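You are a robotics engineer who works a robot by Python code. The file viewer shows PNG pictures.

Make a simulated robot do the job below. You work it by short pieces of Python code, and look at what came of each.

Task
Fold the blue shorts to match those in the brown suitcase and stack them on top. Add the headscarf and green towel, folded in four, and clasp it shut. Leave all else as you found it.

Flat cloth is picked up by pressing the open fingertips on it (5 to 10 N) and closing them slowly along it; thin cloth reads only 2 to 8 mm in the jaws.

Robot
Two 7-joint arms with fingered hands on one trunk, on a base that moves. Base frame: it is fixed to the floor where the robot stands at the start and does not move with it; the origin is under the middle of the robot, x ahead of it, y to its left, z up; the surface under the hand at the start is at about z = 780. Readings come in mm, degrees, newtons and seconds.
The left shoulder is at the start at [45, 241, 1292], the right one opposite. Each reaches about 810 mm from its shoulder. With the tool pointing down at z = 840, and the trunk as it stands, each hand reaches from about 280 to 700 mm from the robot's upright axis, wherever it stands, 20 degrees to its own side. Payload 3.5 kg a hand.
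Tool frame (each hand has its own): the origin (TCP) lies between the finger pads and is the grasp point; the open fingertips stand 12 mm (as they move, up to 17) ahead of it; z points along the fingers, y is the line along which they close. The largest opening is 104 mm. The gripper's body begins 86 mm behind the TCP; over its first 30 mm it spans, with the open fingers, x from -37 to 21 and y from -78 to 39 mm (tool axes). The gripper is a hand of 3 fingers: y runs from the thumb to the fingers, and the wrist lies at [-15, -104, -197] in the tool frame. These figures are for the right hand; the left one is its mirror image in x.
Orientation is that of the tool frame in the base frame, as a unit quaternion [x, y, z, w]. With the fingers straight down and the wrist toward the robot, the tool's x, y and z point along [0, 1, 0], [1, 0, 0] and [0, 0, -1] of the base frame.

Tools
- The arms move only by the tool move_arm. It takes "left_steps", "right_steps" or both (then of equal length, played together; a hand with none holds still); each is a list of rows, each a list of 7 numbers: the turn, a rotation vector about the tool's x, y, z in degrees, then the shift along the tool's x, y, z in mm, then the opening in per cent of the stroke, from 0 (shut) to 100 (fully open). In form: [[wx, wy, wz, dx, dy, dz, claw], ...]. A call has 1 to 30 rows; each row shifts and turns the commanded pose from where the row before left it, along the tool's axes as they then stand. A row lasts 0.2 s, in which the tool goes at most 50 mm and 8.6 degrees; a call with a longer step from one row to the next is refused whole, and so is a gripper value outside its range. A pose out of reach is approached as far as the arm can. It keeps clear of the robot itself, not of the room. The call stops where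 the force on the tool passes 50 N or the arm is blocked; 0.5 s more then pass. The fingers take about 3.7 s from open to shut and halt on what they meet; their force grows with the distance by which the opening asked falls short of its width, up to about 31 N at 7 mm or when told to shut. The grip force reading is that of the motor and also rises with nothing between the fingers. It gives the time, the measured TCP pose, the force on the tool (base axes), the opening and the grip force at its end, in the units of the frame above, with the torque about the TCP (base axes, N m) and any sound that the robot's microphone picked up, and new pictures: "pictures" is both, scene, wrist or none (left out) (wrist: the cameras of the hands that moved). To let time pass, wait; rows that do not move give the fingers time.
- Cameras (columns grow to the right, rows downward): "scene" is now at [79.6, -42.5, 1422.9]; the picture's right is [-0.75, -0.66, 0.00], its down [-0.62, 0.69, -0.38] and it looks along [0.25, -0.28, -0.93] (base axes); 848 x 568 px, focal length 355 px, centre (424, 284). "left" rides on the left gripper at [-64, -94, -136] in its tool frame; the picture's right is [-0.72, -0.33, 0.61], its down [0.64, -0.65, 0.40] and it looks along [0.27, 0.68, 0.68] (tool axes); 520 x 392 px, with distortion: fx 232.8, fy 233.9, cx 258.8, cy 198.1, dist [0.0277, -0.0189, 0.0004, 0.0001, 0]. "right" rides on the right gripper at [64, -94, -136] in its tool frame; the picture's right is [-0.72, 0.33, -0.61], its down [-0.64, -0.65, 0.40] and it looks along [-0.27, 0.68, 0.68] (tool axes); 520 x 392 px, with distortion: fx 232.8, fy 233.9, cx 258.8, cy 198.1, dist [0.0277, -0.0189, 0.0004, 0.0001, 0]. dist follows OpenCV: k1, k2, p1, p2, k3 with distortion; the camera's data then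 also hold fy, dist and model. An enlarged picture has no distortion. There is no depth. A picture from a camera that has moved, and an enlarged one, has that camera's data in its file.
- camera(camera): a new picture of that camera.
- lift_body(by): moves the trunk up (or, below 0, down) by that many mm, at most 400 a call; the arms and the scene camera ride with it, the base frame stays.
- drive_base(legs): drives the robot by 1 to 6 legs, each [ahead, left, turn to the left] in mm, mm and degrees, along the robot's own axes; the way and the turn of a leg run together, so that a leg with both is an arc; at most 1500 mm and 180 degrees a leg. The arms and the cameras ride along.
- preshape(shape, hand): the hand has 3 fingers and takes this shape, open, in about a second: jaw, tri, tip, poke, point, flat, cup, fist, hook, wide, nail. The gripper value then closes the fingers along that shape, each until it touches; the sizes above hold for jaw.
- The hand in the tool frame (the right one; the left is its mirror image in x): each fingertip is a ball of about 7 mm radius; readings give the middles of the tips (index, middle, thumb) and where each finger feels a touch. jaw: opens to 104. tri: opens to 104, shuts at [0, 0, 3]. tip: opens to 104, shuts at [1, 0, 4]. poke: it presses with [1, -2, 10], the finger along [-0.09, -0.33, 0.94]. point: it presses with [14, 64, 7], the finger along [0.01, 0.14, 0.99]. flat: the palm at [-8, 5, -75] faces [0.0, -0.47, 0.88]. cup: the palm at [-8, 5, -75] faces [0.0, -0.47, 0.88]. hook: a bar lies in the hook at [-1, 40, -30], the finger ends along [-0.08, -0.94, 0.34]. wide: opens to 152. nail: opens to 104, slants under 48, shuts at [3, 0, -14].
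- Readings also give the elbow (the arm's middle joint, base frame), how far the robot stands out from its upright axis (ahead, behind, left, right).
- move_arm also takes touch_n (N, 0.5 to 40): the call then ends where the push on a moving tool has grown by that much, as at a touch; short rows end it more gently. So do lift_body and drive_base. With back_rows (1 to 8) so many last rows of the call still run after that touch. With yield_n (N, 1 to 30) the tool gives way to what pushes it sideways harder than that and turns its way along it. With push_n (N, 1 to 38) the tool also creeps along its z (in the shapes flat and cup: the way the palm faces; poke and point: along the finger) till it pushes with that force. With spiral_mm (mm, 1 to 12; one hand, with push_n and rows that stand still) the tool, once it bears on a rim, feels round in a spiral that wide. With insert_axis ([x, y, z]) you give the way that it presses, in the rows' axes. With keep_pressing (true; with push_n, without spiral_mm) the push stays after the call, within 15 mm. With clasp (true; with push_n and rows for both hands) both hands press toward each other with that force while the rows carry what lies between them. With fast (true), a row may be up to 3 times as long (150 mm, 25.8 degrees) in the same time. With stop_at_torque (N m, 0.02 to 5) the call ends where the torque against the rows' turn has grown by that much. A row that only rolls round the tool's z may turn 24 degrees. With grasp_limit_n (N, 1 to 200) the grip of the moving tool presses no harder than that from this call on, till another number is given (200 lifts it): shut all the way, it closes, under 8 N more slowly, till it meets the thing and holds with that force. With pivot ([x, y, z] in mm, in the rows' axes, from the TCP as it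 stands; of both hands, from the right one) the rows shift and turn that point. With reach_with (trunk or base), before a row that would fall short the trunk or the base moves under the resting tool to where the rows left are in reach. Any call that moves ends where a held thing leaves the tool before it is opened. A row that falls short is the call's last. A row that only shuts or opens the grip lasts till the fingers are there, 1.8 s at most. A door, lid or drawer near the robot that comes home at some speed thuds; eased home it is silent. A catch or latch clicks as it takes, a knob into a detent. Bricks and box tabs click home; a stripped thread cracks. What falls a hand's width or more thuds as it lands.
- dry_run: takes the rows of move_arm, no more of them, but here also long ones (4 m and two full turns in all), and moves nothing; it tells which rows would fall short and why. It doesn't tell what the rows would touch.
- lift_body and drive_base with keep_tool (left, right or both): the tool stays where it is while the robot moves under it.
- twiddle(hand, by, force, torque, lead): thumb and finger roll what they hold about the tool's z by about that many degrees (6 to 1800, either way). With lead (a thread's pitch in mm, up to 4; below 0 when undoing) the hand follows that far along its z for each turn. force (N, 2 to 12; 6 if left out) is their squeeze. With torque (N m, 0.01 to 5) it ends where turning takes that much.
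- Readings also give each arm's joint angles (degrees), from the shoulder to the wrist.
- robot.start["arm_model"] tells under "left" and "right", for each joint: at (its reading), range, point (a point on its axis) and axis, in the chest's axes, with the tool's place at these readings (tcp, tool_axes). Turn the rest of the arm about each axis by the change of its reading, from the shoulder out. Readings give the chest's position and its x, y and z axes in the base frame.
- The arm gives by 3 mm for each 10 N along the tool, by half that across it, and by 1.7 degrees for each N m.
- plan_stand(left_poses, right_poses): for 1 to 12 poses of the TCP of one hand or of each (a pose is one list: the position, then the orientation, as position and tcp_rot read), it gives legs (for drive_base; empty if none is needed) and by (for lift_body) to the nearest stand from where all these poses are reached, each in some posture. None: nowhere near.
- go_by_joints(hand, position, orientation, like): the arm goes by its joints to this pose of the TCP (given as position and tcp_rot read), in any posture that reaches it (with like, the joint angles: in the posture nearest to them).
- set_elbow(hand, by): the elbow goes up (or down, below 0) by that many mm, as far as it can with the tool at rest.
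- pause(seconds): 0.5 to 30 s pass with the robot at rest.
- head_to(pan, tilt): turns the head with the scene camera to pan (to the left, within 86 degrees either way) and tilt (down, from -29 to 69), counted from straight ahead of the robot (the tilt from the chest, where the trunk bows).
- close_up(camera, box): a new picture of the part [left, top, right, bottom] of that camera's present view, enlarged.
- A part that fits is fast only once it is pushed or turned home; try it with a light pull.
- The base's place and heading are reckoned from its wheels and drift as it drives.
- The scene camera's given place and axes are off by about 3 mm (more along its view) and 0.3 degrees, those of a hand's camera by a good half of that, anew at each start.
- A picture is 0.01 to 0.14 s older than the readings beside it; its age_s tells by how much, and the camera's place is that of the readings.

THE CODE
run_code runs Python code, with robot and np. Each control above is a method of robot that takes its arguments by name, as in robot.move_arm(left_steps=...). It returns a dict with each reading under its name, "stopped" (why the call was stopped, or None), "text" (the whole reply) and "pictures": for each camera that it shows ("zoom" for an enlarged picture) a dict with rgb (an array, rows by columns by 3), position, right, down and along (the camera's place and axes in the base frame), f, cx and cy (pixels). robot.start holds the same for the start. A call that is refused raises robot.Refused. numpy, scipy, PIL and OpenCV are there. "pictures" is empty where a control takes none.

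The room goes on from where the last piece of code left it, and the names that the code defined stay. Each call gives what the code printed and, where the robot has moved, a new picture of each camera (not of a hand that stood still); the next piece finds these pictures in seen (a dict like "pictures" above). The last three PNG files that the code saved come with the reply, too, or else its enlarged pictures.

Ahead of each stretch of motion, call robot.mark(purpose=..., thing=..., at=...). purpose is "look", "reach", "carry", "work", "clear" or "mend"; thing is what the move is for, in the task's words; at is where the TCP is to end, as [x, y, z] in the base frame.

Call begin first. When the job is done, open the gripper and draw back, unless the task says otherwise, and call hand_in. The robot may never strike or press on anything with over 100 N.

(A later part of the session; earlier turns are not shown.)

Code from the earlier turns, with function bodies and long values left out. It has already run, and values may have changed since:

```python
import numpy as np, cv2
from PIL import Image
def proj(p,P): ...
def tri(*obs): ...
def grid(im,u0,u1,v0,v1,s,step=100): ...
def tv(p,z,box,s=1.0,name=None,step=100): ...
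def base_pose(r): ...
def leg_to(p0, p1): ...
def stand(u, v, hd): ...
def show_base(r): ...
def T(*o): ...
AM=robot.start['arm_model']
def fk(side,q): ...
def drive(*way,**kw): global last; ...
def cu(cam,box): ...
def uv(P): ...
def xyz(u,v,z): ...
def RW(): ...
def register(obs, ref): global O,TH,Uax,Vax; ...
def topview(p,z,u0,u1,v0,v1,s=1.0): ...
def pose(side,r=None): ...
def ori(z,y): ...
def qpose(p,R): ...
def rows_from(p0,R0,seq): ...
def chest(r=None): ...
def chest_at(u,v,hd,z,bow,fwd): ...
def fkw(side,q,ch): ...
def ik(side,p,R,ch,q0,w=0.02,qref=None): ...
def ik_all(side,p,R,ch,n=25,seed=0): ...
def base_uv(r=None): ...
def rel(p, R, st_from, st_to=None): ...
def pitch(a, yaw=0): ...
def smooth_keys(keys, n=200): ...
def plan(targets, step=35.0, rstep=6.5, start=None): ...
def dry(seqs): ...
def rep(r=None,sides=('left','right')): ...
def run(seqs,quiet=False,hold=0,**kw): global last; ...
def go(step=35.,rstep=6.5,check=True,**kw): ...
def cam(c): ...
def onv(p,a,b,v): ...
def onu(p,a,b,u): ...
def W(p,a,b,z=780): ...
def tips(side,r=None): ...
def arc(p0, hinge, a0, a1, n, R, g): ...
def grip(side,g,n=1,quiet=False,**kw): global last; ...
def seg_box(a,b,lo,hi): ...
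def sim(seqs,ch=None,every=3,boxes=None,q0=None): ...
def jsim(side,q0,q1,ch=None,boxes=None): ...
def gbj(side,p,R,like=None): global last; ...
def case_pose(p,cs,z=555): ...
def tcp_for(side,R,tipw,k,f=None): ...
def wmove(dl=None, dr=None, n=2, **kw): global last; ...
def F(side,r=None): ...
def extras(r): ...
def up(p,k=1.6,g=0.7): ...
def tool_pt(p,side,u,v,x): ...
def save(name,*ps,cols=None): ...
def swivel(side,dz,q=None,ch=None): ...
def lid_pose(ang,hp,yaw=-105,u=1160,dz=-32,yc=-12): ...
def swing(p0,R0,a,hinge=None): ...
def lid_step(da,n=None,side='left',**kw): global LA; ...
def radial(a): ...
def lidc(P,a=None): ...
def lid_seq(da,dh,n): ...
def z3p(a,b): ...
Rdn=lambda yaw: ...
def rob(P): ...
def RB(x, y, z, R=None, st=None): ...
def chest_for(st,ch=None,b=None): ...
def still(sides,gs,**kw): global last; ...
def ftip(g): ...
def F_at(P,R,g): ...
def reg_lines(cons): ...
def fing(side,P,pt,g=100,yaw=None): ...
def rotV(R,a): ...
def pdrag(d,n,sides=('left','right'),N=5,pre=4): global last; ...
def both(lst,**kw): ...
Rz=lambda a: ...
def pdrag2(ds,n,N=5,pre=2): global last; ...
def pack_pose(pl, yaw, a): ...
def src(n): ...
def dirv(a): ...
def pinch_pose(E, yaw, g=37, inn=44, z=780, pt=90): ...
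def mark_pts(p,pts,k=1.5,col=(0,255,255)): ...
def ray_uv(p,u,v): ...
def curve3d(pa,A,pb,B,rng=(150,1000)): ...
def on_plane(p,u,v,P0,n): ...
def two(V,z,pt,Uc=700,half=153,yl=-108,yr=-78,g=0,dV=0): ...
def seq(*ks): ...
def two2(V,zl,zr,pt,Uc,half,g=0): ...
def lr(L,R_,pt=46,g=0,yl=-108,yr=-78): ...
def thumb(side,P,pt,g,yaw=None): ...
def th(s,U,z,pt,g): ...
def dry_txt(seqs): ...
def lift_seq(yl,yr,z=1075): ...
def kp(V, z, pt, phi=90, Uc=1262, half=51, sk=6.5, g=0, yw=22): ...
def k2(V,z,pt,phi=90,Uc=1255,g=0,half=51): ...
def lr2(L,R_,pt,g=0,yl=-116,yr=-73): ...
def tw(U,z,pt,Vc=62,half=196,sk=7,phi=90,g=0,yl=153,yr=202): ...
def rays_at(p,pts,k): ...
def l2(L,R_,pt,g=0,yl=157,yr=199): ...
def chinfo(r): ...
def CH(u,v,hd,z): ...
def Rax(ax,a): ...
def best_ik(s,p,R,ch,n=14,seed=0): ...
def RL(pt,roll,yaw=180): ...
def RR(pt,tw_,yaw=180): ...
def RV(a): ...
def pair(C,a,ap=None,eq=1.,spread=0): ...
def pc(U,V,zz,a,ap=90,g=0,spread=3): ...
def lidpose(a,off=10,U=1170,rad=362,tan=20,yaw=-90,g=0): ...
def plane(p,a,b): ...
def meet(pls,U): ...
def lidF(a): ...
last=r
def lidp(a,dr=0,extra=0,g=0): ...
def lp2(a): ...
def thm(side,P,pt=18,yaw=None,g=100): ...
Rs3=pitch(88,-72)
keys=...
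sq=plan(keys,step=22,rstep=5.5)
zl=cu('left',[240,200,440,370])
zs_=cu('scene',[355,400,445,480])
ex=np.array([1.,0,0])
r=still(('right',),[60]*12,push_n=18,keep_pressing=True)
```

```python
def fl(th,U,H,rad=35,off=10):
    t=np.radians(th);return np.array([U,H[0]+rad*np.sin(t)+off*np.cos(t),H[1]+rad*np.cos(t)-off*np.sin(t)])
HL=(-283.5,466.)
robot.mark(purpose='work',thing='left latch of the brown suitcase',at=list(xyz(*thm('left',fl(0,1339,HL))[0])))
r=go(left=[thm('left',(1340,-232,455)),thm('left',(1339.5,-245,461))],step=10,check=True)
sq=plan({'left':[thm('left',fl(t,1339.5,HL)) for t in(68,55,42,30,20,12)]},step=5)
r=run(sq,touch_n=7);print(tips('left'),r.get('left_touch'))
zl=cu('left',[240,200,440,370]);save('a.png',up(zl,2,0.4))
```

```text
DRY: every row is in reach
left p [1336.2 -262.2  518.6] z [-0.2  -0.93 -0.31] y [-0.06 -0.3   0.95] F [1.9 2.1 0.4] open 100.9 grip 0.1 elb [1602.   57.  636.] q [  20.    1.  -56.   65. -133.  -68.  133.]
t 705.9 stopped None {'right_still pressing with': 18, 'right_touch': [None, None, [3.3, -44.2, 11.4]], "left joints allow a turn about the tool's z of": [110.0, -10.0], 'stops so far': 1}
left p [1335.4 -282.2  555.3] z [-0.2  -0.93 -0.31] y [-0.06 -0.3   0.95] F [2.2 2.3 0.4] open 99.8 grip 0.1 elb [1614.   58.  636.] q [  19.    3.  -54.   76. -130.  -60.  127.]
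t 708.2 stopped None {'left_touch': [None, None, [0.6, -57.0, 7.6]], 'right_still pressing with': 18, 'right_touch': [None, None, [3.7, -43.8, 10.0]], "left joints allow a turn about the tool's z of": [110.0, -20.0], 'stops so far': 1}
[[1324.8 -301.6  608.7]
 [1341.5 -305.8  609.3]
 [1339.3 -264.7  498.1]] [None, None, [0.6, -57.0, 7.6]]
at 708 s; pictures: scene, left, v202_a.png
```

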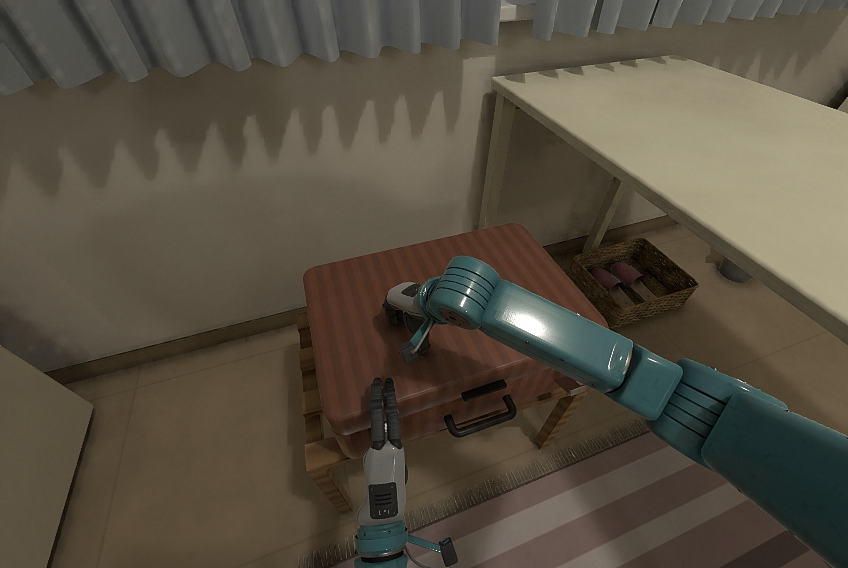

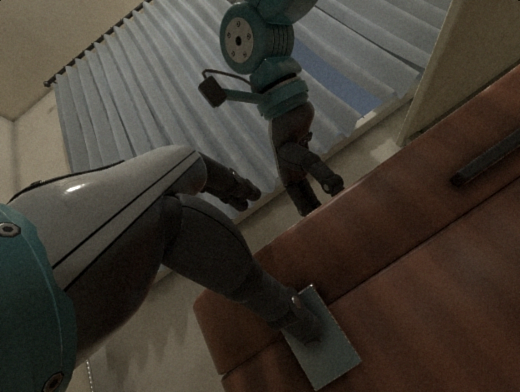

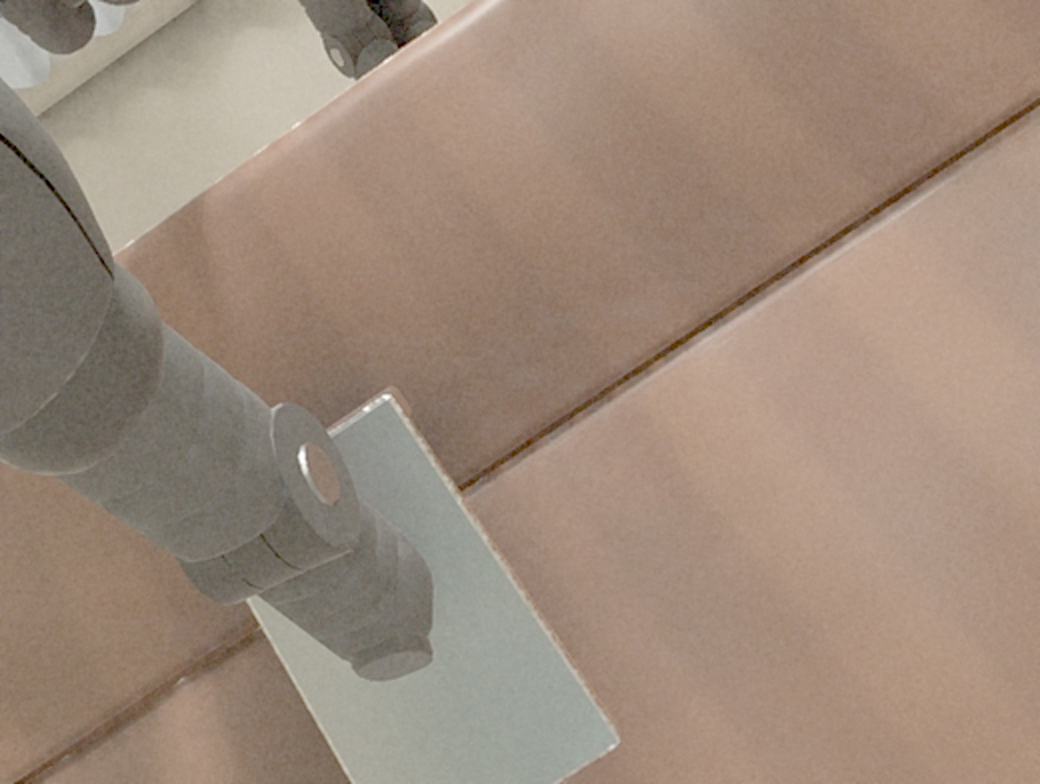

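```python
def proj(p,P):
    # project room point into picture p (pinhole approx, ignoring distortion)
    X=xyz(np.array(P,float)) if True else None
    d=np.array(X)-np.array(p['position'])
    z=d@np.array(p['along']);return p['cx']+p['f']*(d@np.array(p['right']))/z,p['cy']+p['f']*(d@np.array(p['down']))/z
s=cam('scene');l=cam('left')
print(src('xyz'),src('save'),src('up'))
Image.fromarray(s['rgb']).save('s.png');Image.fromarray(l['rgb']).resize((1040,784)).save('l.png')
print(tips('left'))
```

```text
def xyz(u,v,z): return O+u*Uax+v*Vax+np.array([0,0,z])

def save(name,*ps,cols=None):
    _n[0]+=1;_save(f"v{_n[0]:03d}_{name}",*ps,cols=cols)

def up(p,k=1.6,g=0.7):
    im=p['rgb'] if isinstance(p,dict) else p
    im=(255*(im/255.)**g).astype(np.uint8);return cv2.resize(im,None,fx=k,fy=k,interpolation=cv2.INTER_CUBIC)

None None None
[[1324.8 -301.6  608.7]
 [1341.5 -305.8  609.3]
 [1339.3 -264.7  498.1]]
at 708 s; pictures: s.png, l.png
```

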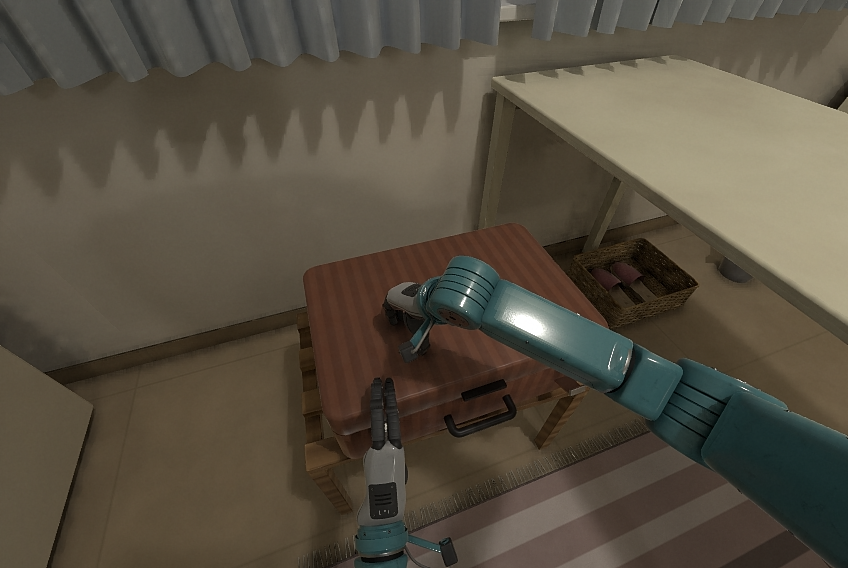

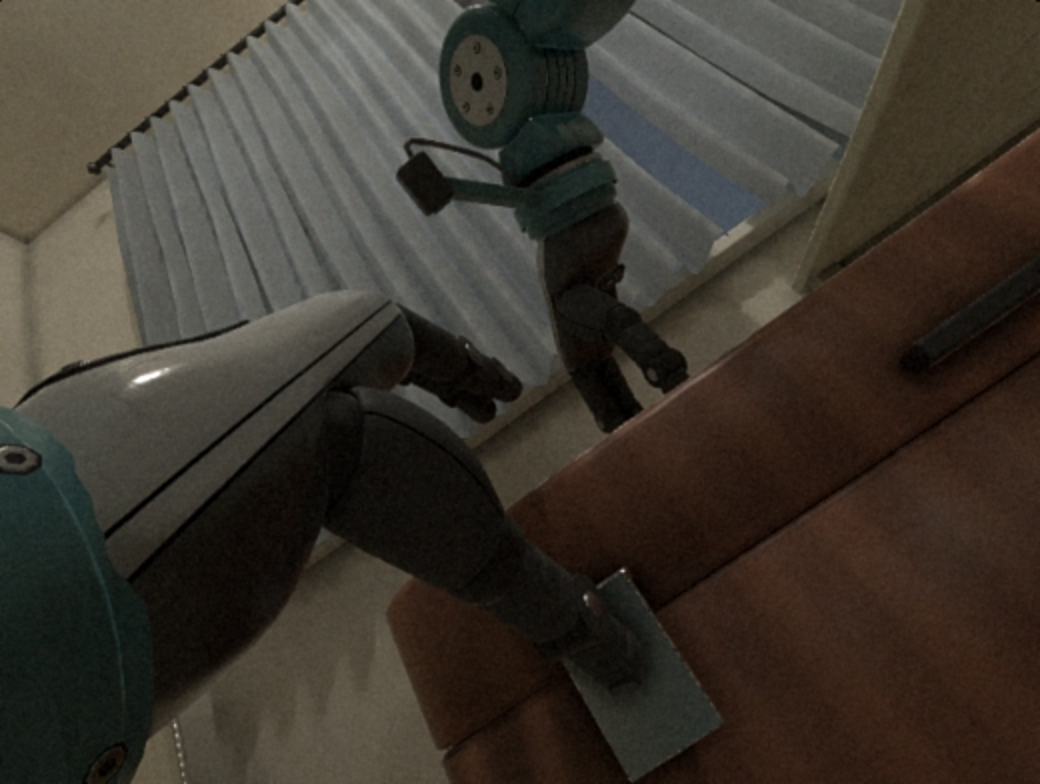

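```python
tg=thm('left',(1339.3,-276.5,501))
robot.mark(purpose='work',thing='left clasp of the suitcase',at=list(xyz(*tg[0])))
r=go(left=[tg],step=1.2,touch_n=15)
print(tips('left')[2]);print([l for l in r['text'].split('\n') if 'sound' in l or 'click' in l or 'stop' in l])
```

```text
DRY: every row is in reach
left p [1335.5 -291.2  558.6] z [-0.2  -0.93 -0.32] y [-0.07 -0.31  0.95] F [1.  8.5 2.3] open 100.9 grip 0.0 elb [1612.   57.  636.] q [  19.    3.  -52.   77. -130.  -57.  127.]
t 710.7 stopped None {'left_touch': [None, None, [1.1, -65.1, 1.5]], 'right_still pressing with': 18, 'right_touch': [None, None, [4.2, -43.8, 11.3]], "left joints allow a turn about the tool's z of": [110.0, -20.0], 'stops so far': 1}
[1340.9 -267.9  496.8]
['stops so far: 1']
at 711 s; pictures: scene, left
```

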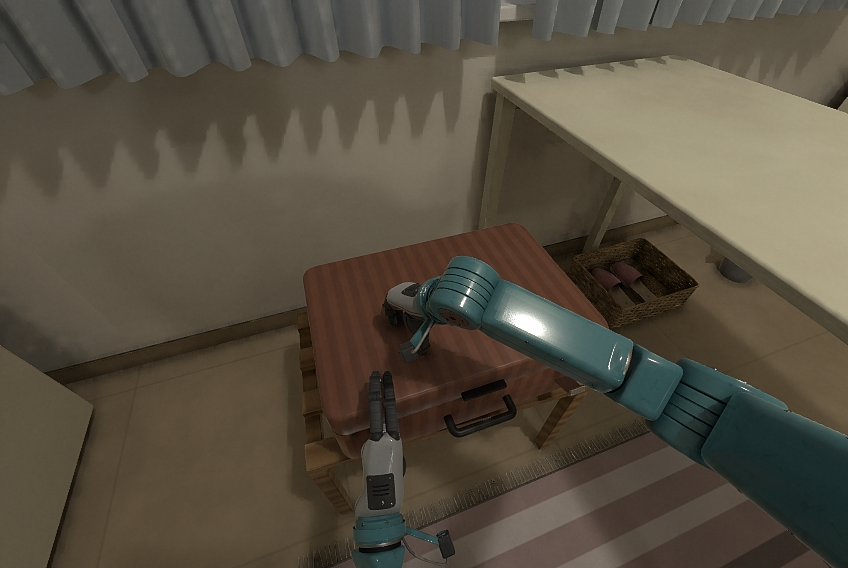

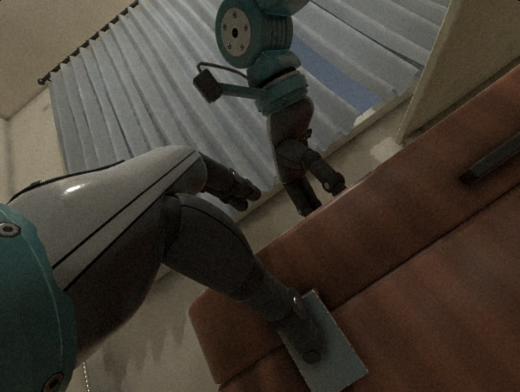

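```python
print(last['left_fingertips'],last['left_ft_force'],last['left_ft_torque'])
z=cu('left',(240,250,400,392));save('a',up(z,1.2))
```

```text
[[-6.4, 57.3, 3.6], [10.8, 58.1, 4.0], [0.4, -66.2, -3.0]] [4.7, 7.2, 2.3] [0.59, -0.26, -0.2]
Traceback (most recent call last):
  File "code279", line 3, in <module>
    z=cu('left',(240,250,400,392));save('a',up(z,1.2))
                                   ~~~~^^^^^^^^^^^^^^^
  File "code45", line 5, in save
    _n[0]+=1;_save(f"v{_n[0]:03d}_{name}",*ps,cols=cols)
             ~~~~~^^^^^^^^^^^^^^^^^^^^^^^^^^^^^^^^^^^^^^
  File "code13", line 11, in save
    Image.fromarray(out).save(name)
    ~~~~~~~~~~~~~~~~~~~~~~~~~^^^^^^
ValueError: unknown file extension:
at 711 s; pictures: 1021_zoom.png
```

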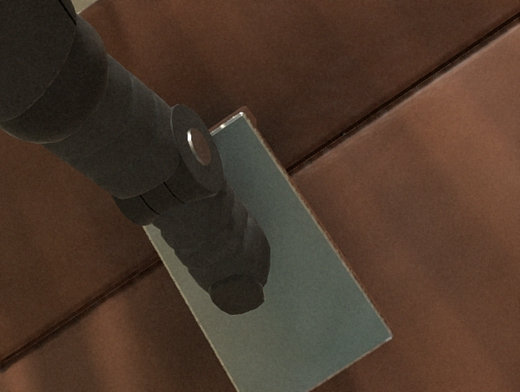

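```python
p,R=pose('left')
tg=(p+np.array([0,-9,6.]),R,100)
robot.mark(purpose='work',thing='left clasp of the suitcase',at=list(xyz(*tg[0])))
r=go(left=[tg],step=1.2,touch_n=14)
print(tips('left')[2],last['left_fingertips'][2]);print([l for l in r['text'].split('\n') if 'sound' in l or 'click' in l or 'stop' in l])
z=cu('left',(240,250,400,392))
```

```text
DRY: every row is in reach
left p [1336.  -297.8  561.1] z [-0.2  -0.92 -0.33] y [-0.07 -0.32  0.95] F [ 1.8 11.4 -2.9] open 95.7 grip 0.1 elb [1613.   55.  636.] q [  20.    3.  -52.   78. -129.  -56.  126.]
t 713.2 stopped None {'left_touch': [None, None, [3.3, -66.5, 2.3]], 'right_still pressing with': 18, 'right_touch': [None, None, [3.6, -40.2, 11.5]], "left joints allow a turn about the tool's z of": [110.0, -20.0], 'stops so far': 1}
[1342.9 -273.8  496.9] [1.7, -68.8, -2.6]
['stops so far: 1']
at 714 s; pictures: scene, left, 1024_zoom.png
```

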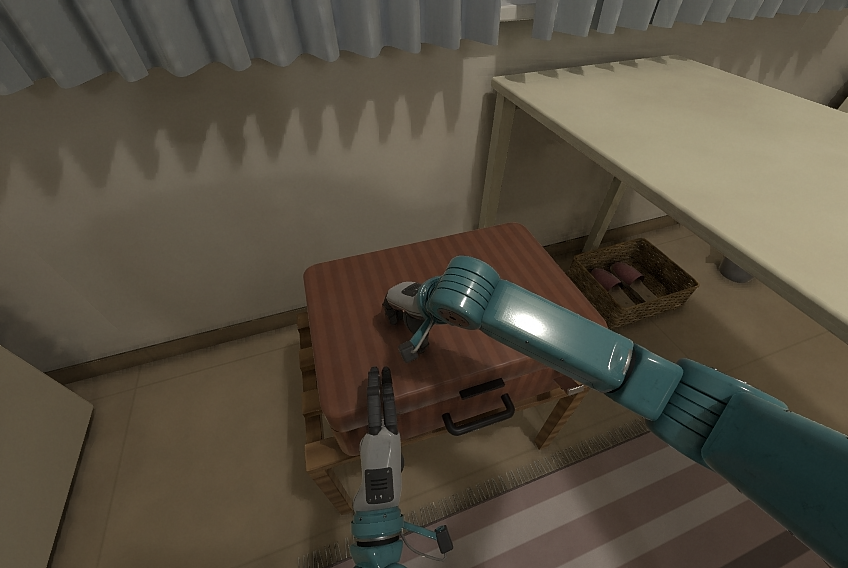

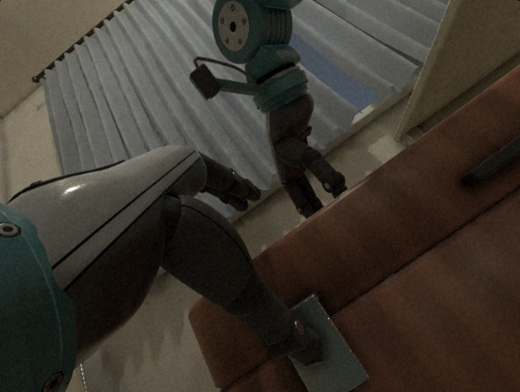

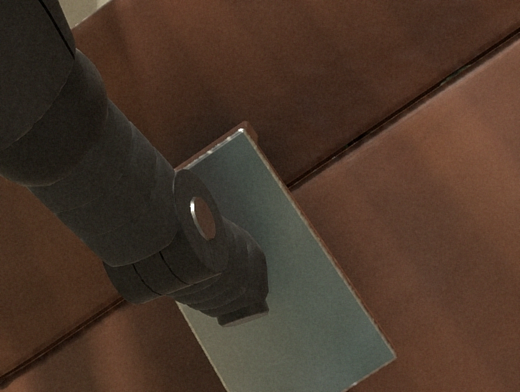

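```python
print(last['text'])
rep()
z=cu('left',(270,270,390,392));print(z['rgb'].shape)
Image.fromarray(up(z,2.0,0.6)).save('z1.png')
zl=z
zs=cu('scene',(300,340,600,500));Image.fromarray(up(zs,1.3,0.6)).save('z2.png')
```

```text
t: 713.2
left_position: [1045.7, -810.9, 561.1]
left_tcp_rot: [0.769, -0.269, -0.191, 0.548]
left_ft_force: [6.7, 9.4, -2.9]
left_ft_torque: [0.68, -0.34, -0.18]
left_opening: 95.7
left_grip_force: 0.1
left_shape: jaw
left_fingertips: [[-6.4, 57.3, 3.6], [10.8, 58.1, 4.0], [1.7, -68.8, -2.6]]
left_touch: [-, -, [3.3, -66.5, 2.3]]
left_joint angles: [19.5, 2.7, -51.8, 78.2, -128.9, -55.9, 126.0]
left_elbow: [1451.0, -618.0, 636.0]
right_position: [939.2, -873.8, 573.8]
right_tcp_rot: [0.997, -0.073, -0.004, 0.015]
right_ft_force: [-1.3, 0.7, 18.2]
right_still pressing with: 18
right_ft_torque: [0.82, -0.21, 0.09]
right_opening: 59.7
right_grip_force: 0.0
right_shape: jaw
right_fingertips: [[6.2, 37.2, 4.3], [-11.1, 37.8, 2.9], [-0.6, -36.0, 3.6]]
right_touch: [-, -, [3.6, -40.2, 11.5]]
right_joint angles: [62.5, 23.4, -51.8, 97.8, 24.3, -69.9, 31.4]
right_elbow: [857.0, -500.0, 723.0]
left joints allow a turn about the tool's z of: [110.0, -20.0]
trunk travel left (down, up): [-41.0, 713.0]
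robot x, y, heading: [1331.5, -361.8, -120.4]
stands out: [710.0, 240.0, 310.0, 410.0]
chest position: [1255.6, -492.2, 946.9]
chest axes: [[-0.4601, -0.7842, -0.4163], [0.8625, -0.506, 0.0], [-0.2106, -0.3591, 0.9092]]
head pan, tilt: [-14.0, 46.9]
stops so far: 1
left p [1336.  -297.8  561.1] z [-0.2  -0.92 -0.33] y [-0.07 -0.32  0.95] F [ 1.8 11.4 -2.9] open 95.7 grip 0.1 elb [1613.   55.  636.] q [  20.    3.  -52.   78. -129.  -56.  126.]
right p [1268.7 -401.5  573.8] z [ 0.   -0.03 -1.  ] y [ 0.31 -0.95  0.03] F [-1.5  0.  18.2] open 59.7 grip 0.0 elb [1029. -103.  723.] q [ 62.  23. -52.  98.  24. -70.  31.]
t 713.2 stopped None {'left_touch': [None, None, [3.3, -66.5, 2.3]], 'right_still pressing with': 18, 'right_touch': [None, None, [3.6, -40.2, 11.5]], "left joints allow a turn about the tool's z of": [110.0, -20.0], 'stops so far': 1}
(392, 520, 3)
at 714 s; pictures: z1.png, z2.png
```

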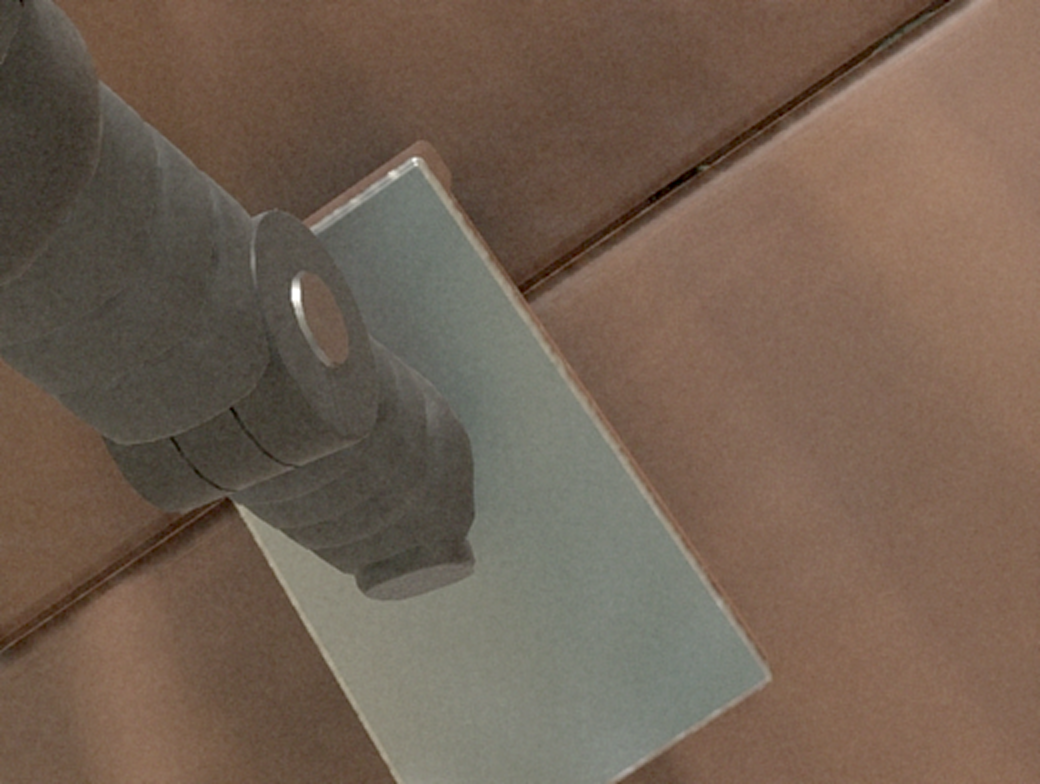

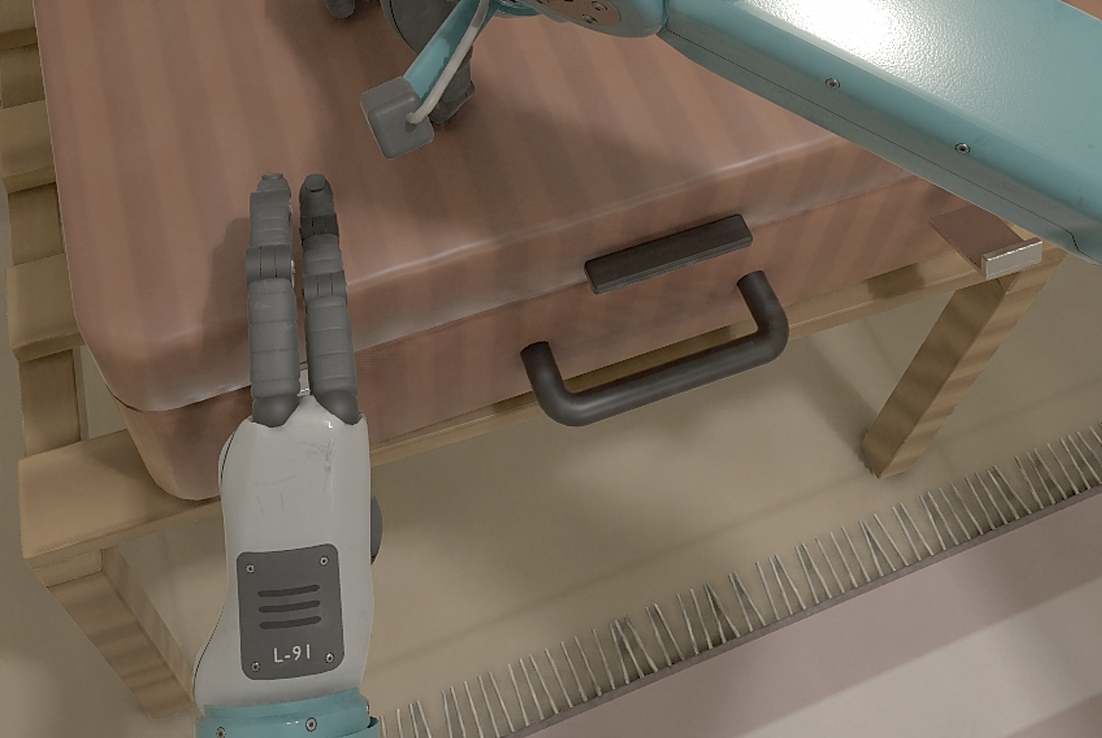

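```python
def nrm(p,a,b):
    o,d1=ray_uv(p,*a);o,d2=ray_uv(p,*b);n=np.cross(d1,d2);return n/np.linalg.norm(n)
k=0.5
nR=nrm(zl,(420*k,165*k),(768*k,676*k));nL=nrm(zl,(232*k,500*k),(398*k,780*k))
nT=nrm(zl,(415*k,158*k),(315*k,230*k));nB=nrm(zl,(770*k,680*k),(615*k,782*k));nS=nrm(zl,(2*k,650*k),(945*k,2*k))
d=np.cross(nR,nL);d/=np.linalg.norm(d);print('long axis',d*np.sign(d[2]))
h=np.cross(nS,[0,0,1]);h/=np.linalg.norm(h);h*=np.sign(h[0]);print('seam dir',h, 'check',nT@h,nB@h)
f=np.cross([0,0,1],h)
for n in(nR,nL):
    dd=np.cross(n,h);dd/=np.linalg.norm(dd);dd*=np.sign(dd[2]);print('tilt',np.degrees(np.arctan2(dd@f,dd[2])))
print(ray_uv(zl,260,196)[0])
for U in(1324,1327,1330):
    print(U,on_plane(zl,415*k,158*k,(U,-280,500),h),on_plane(zl,770*k,680*k,(U,-280,500),h),on_plane(zl,425*k,140*k,(U,-280,500),h))
for zz in (495,497,500): print(zz,on_plane(zl,530*k,290*k,(0,0,zz),np.array([0,0,1.])))
```

```text
long axis [-0.   0.1  1. ]
seam dir [ 1.   0.1 -0. ] check 0.016737467659877325 -0.008081662749167526
tilt 6.7194665820748805
tilt 6.553786525749489
[1307.5 -128.2  516.5]
1324 [1322.4 -248.9  515.8] [1322.6 -252.9  478.8] [1323.5 -271.4  516.3]
1327 [1327.6 -291.3  515.5] [1327.9 -296.7  465.6] [1329.2 -321.7  516.3]
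1330 [1332.8 -333.8  515.3] [1333.2 -340.6  452.3] [1334.8 -372.   516.2]
495 [1332.1 -350.9  495. ]
497 [1329.8 -330.2  497. ]
500 [1326.4 -299.1  500. ]
at 714 s; pictures: none, as the robot has not moved
```

```python
print(AM['left']['range'])
for pt in (12,8,5,0):
    t1=thm('left',(1340,-268,503),pt=(18+pt)/2);t2=thm('left',(1340,-268,510),pt=pt);t3=thm('left',(1340,-295,505),pt=pt)
    sq=plan({'left':[t1,t2,t3]},4,3)
    print(pt);sim(sq,every=0);dry(sq)
```

```text
[[-66.0, 170.0], [-23.0, 147.0], [-147.0, 147.0], [2.0, 144.0], [-164.0, 164.0], [-115.0, 115.0], [-172.0, 172.0]]
12
left min clear 543 max err 0.0 min margin 25 q end [  24.    2.  -54.   69. -134.  -65.  133.] elbow [1605.   33.  636.]
DRY: every row is in reach
8
left min clear 543 max err 0.0 min margin 24 q end [  26.    1.  -55.   64. -136.  -71.  136.] elbow [1599.   25.  637.]
DRY: every row is in reach
5
left min clear 543 max err 0.0 min margin 23 q end [  27.   -0.  -56.   59. -138.  -76.  139.] elbow [1593.   19.  638.]
DRY: every row is in reach
0
left min clear 543 max err 0.0 min margin 20 q end [  30.   -3.  -57.   51. -140.  -84.  142.] elbow [1579.    7.  641.]
DRY: every row is in reach
at 714 s; pictures: scene, left
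```

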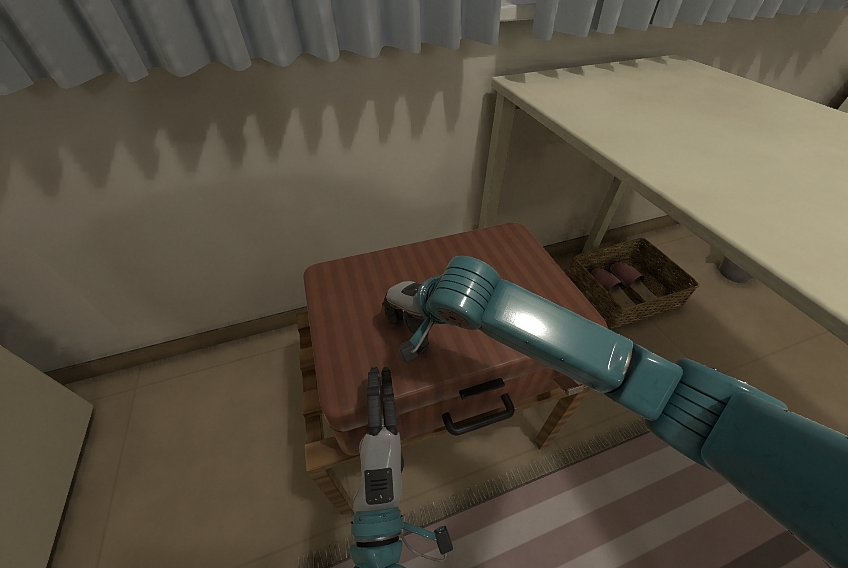

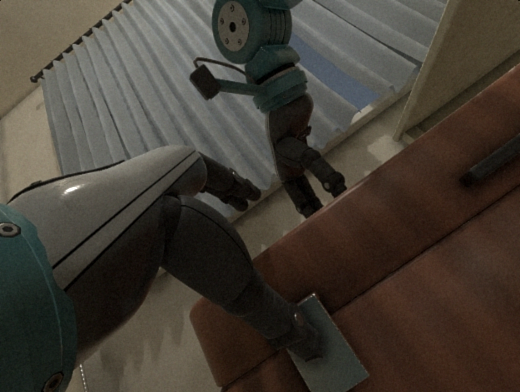

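```python
t1=thm('left',(1341,-265,501),pt=14,yaw=-100);t2=thm('left',(1341,-265,509),pt=3,yaw=-96)
robot.mark(purpose='work',thing='left clasp of the suitcase',at=list(xyz(*t2[0])))
r=go(left=[t1,t2],step=6,rstep=3)
print(tips('left')[2],last['left_fingertips'][2])
z=cu('left',(240,250,400,392))
```

```text
DRY: every row is in reach
left p [1341.5 -270.2  571.7] z [-0.11 -0.99 -0.04] y [-0.01 -0.04  1.  ] F [1.7 3.4 1. ] open 96.3 grip 0.1 elb [1582.   27.  639.] q [  26.   -2.  -60.   57. -136.  -84.  132.]
t 716.5 stopped None {'left_touch': [None, None, [1.4, -55.0, 9.7]], 'right_still pressing with': 18, 'right_touch': [None, None, [3.7, -42.7, 11.0]], "left joints allow a turn about the tool's z of": [110.0, -10.0], 'stops so far': 1}
[1341.3 -269.8  516.8] [-0.4, -54.9, 1.7]
at 717 s; pictures: scene, right, left, 1035_zoom.png
```

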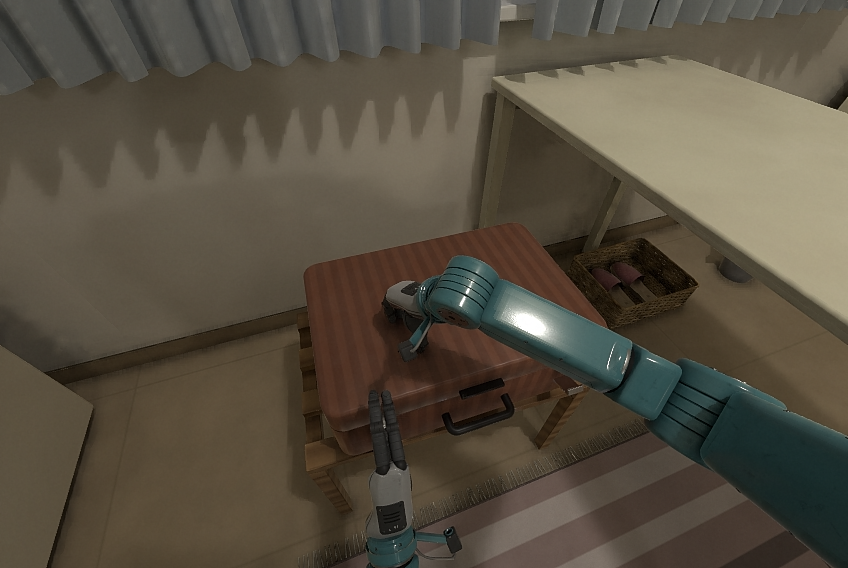

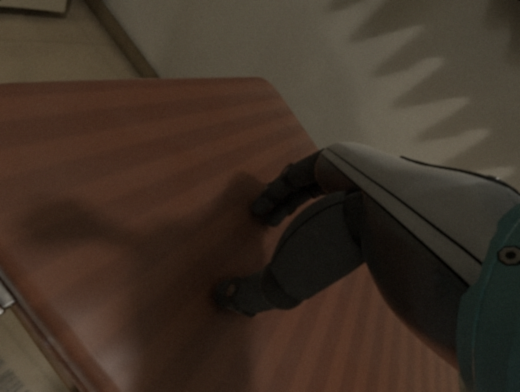

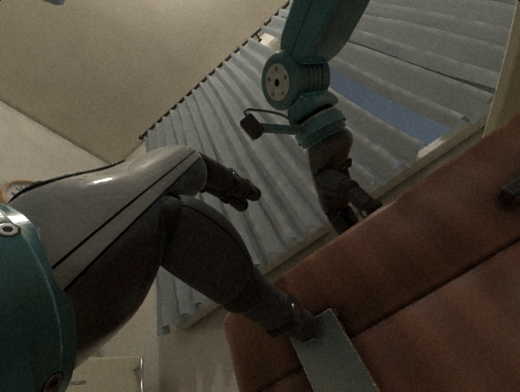

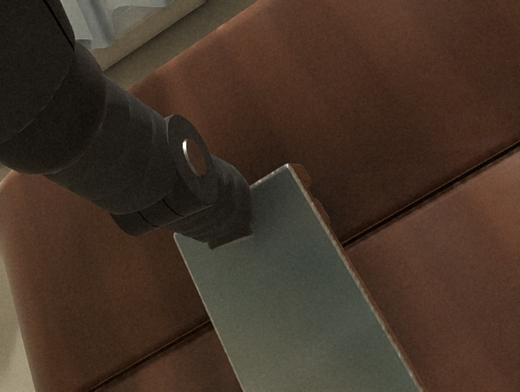

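```python
p,R=pose('left')
r=go(left=[(p+[0,4,-1.],R,100),(p+[0,3.5,-4.],R,100)],step=2.5,check=False)
print(tips('left')[2],last['left_fingertips'][2])
p,R=pose('right')
robot.mark(purpose='work',thing='suitcase lid (hold it down)',at=list(xyz(*(p+[0,4,0]))))
d=R.T@np.array([0,0.5,0])
r=robot.move_arm(right_steps=[[0,0,0,*map(float,d),60]]*8,push_n=32,keep_pressing=True);last=r;rep(r)
print(r['right_fingertips'])
z=cu('left',(240,250,400,392))
```

```text
left p [1341.3 -266.9  567.8] z [-0.11 -0.99 -0.04] y [-0.01 -0.03  1.  ] F [2.  2.1 1.2] open 97.7 grip 0.1 elb [1585.   16.  640.] q [  29.   -2.  -66.   56. -130.  -88.  131.]
t 719.9 stopped None {'right_still pressing with': 18, 'right_touch': [None, None, [3.7, -31.8, 12.1]], "left joints allow a turn about the tool's z of": [100.0, -20.0], 'stops so far': 1}
[1341.7 -267.3  507.7] [0.0, -60.1, 2.5]
left p [1341.4 -266.9  568. ] z [-0.11 -0.99 -0.04] y [-0.01 -0.03  1.  ] F [2.  2.1 0.9] open 97.7 grip 0.1 elb [1585.   16.  640.] q [  28.   -2.  -66.   56. -130.  -88.  131.]
right p [1271.3 -403.8  574.4] z [ 0.01 -0.04 -1.  ] y [ 0.31 -0.95  0.04] F [  2.2 -11.1  32.8] open 65.0 grip 0.0 elb [1031. -103.  723.] q [ 62.  23. -52.  97.  24. -69.  31.]
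t 722.3 stopped None {'right_still pressing with': 32, 'right_touch': [None, None, [4.2, -41.2, 12.1]], "right joints allow a turn about the tool's z of": [130.0, -110.0], 'stops so far': 1}
[[6.2, 37.2, 4.3], [-11.1, 37.8, 2.9], [0.4, -37.4, 3.0]]
at 723 s; pictures: scene, right, left, 1039_zoom.png
```

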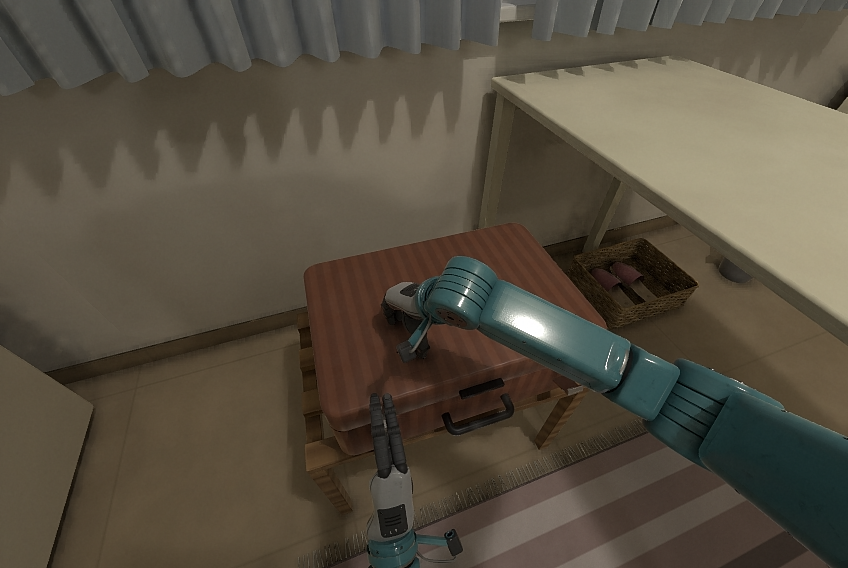

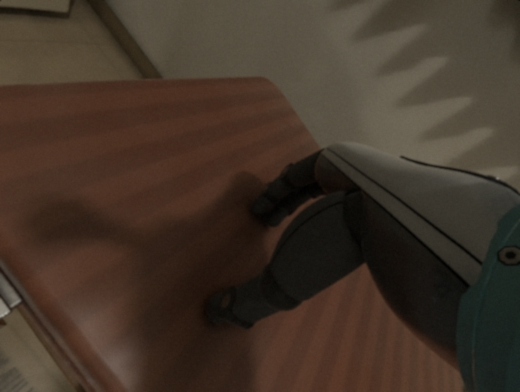

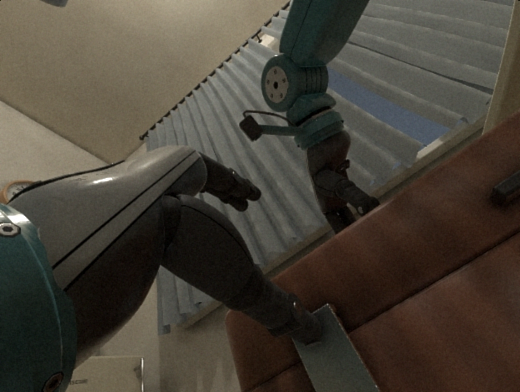

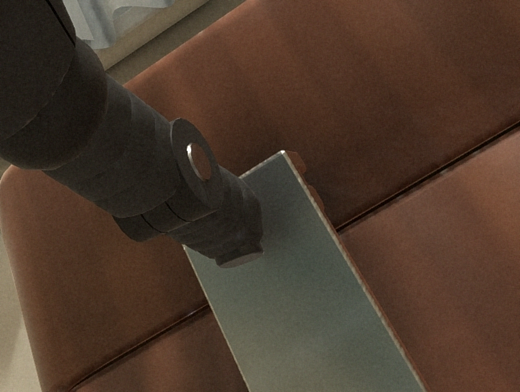

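```python
p,R=pose('left')
robot.mark(purpose='work',thing='left clasp of the suitcase',at=list(xyz(*(p+[0,-18,0]))))
r=go(left=[(p+[-0.5,-3,1.8],R,100),(p+[-0.5,-18,-0.5],R,100)],step=1.2,touch_n=25,check=False)
print(tips('left')[2],last['left_fingertips'][2]);rep(r,('right',))
z=cu('left',(240,250,400,392))
```

```text
left p [1340.4 -272.7  568.9] z [-0.11 -0.99 -0.04] y [-0.01 -0.04  1.  ] F [2.5 3.5 0.6] open 96.3 grip 0.0 elb [1586.    5.  640.] q [  31.   -1.  -69.   56. -126.  -88.  130.]
t 725.4 stopped stopped in row 8 (right hand): the held thing left the tool; the commanded pose is now the measured one {'left_touch': [None, None, [1.3, -58.8, 8.0]], 'right_still pressing with': 32, 'right_touch': [None, None, [4.0, -46.8, 10.9]], "left joints allow a turn about the tool's z of": [100.0, -20.0], 'stops so far': 1, 'stopped in row 8 (right hand)': 'the held thing left the tool; the commanded pose is now the measured one'}
[1340.4 -272.2  508.8] [-0.3, -60.1, 2.0]
right p [1272.2 -398.   572.6] z [ 0.01 -0.01 -1.  ] y [ 0.31 -0.95  0.02] F [ 1.4  1.5 31.8] open 64.7 grip 0.0 elb [1031. -103.  723.] q [ 62.  23. -52.  98.  25. -70.  31.]
t 725.4 stopped stopped in row 8 (right hand): the held thing left the tool; the commanded pose is now the measured one {'left_touch': [None, None, [1.3, -58.8, 8.0]], 'right_still pressing with': 32, 'right_touch': [None, None, [4.0, -46.8, 10.9]], "left joints allow a turn about the tool's z of": [100.0, -20.0], 'stops so far': 1, 'stopped in row 8 (right hand)': 'the held thing left the tool; the commanded pose is now the measured one'}
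at 726 s; pictures: scene, right, left, 1042_zoom.png
```

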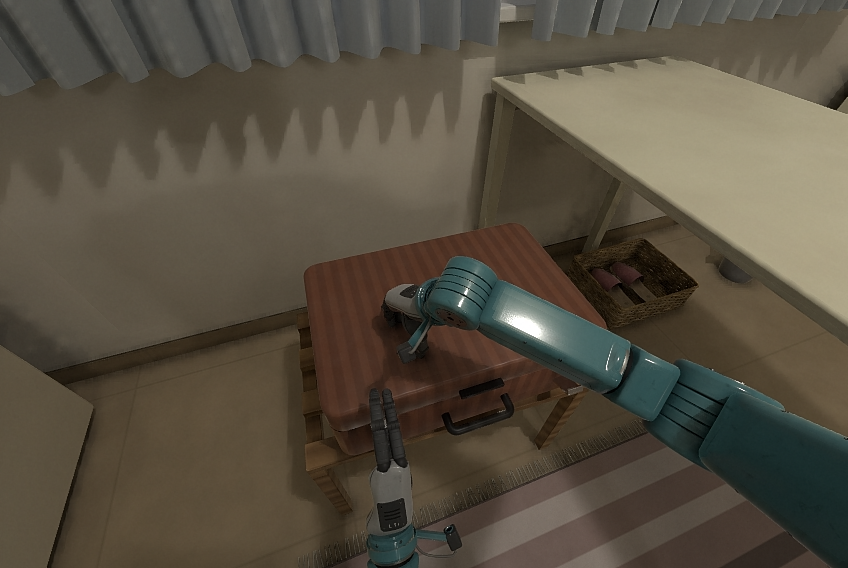

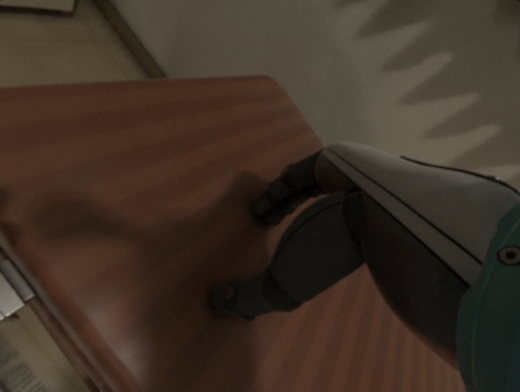

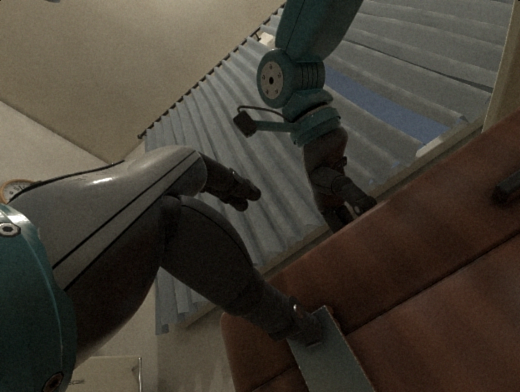

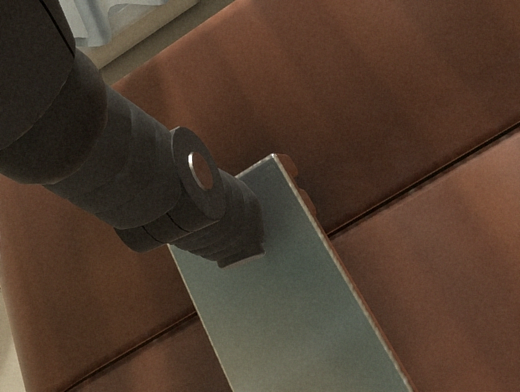

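```python
print(last['right_fingertips'])
p,R=pose('left')
robot.mark(purpose='work',thing='left clasp of the suitcase',at=list(xyz(*(p+[0,-12,-1.5]))))
r=go(left=[(p+[0,-12,-1.5],R,100)],step=1.2,touch_n=22,check=False)
print(tips('left')[2],last['left_fingertips'][2]);rep(r,('right',));print(last['right_fingertips'])
z=cu('left',(240,250,400,392))
```

```text
[[6.2, 37.2, 4.3], [-10.3, 39.1, 3.1], [0.9, -41.9, 2.7]]
left p [1339.4 -280.5  566.1] z [-0.11 -0.99 -0.06] y [-0.01 -0.06  1.  ] F [ 3.9 12.8  2.4] open 92.8 grip 0.1 elb [1584.    2.  641.] q [  32.   -1.  -69.   55. -126.  -88.  130.]
t 728.7 stopped None {'left_touch': [None, None, [5.3, -60.3, 7.5]], 'right_still pressing with': 32, 'right_touch': [None, None, [3.7, -40.0, 11.0]], "left joints allow a turn about the tool's z of": [100.0, -20.0], 'stops so far': 1}
[1340.5 -278.5  510.2] [0.6, -55.9, 1.2]
right p [1271.9 -396.8  573. ] z [ 0.01 -0.02 -1.  ] y [ 0.31 -0.95  0.02] F [ 1.4  4.1 31.7] open 59.4 grip 0.1 elb [1030. -103.  722.] q [ 62.  23. -52.  98.  25. -70.  31.]
t 728.7 stopped None {'left_touch': [None, None, [5.3, -60.3, 7.5]], 'right_still pressing with': 32, 'right_touch': [None, None, [3.7, -40.0, 11.0]], "left joints allow a turn about the tool's z of": [100.0, -20.0], 'stops so far': 1}
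[[6.2, 37.2, 4.3], [-10.3, 39.1, 3.1], [-1.5, -36.1, 3.4]]
at 729 s; pictures: scene, right, left, 1045_zoom.png
```

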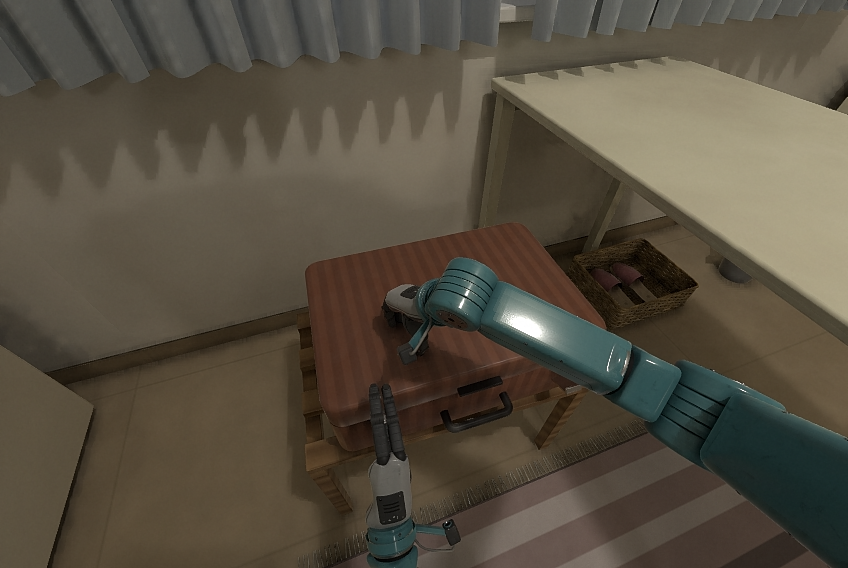

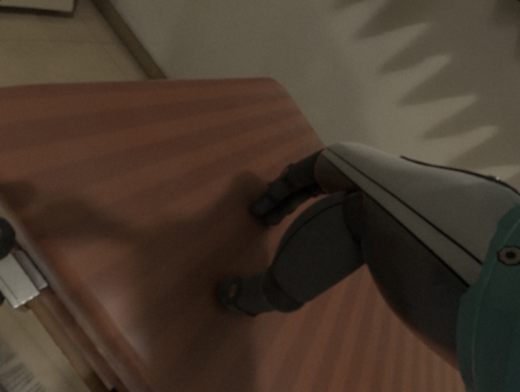

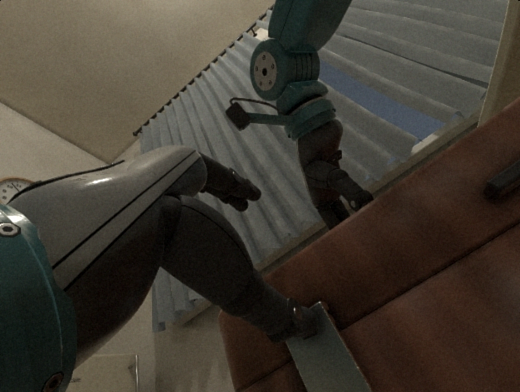

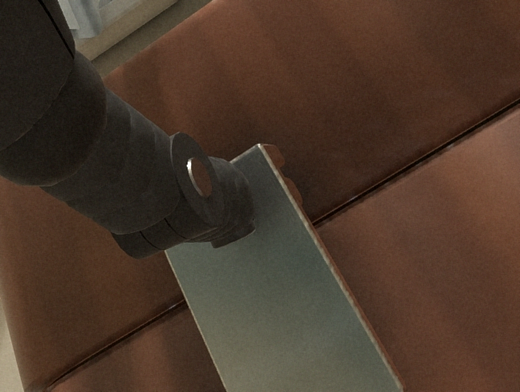

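```python
zr=cu('right',(0,215,110,335));Image.fromarray(up(zr,2.0,0.55)).save('z1.png')
zl=cu('left',(290,285,370,365));Image.fromarray(up(zl,2.0,0.55)).save('z2.png')
```

```text
at 732 s; pictures: z1.png, z2.png
```

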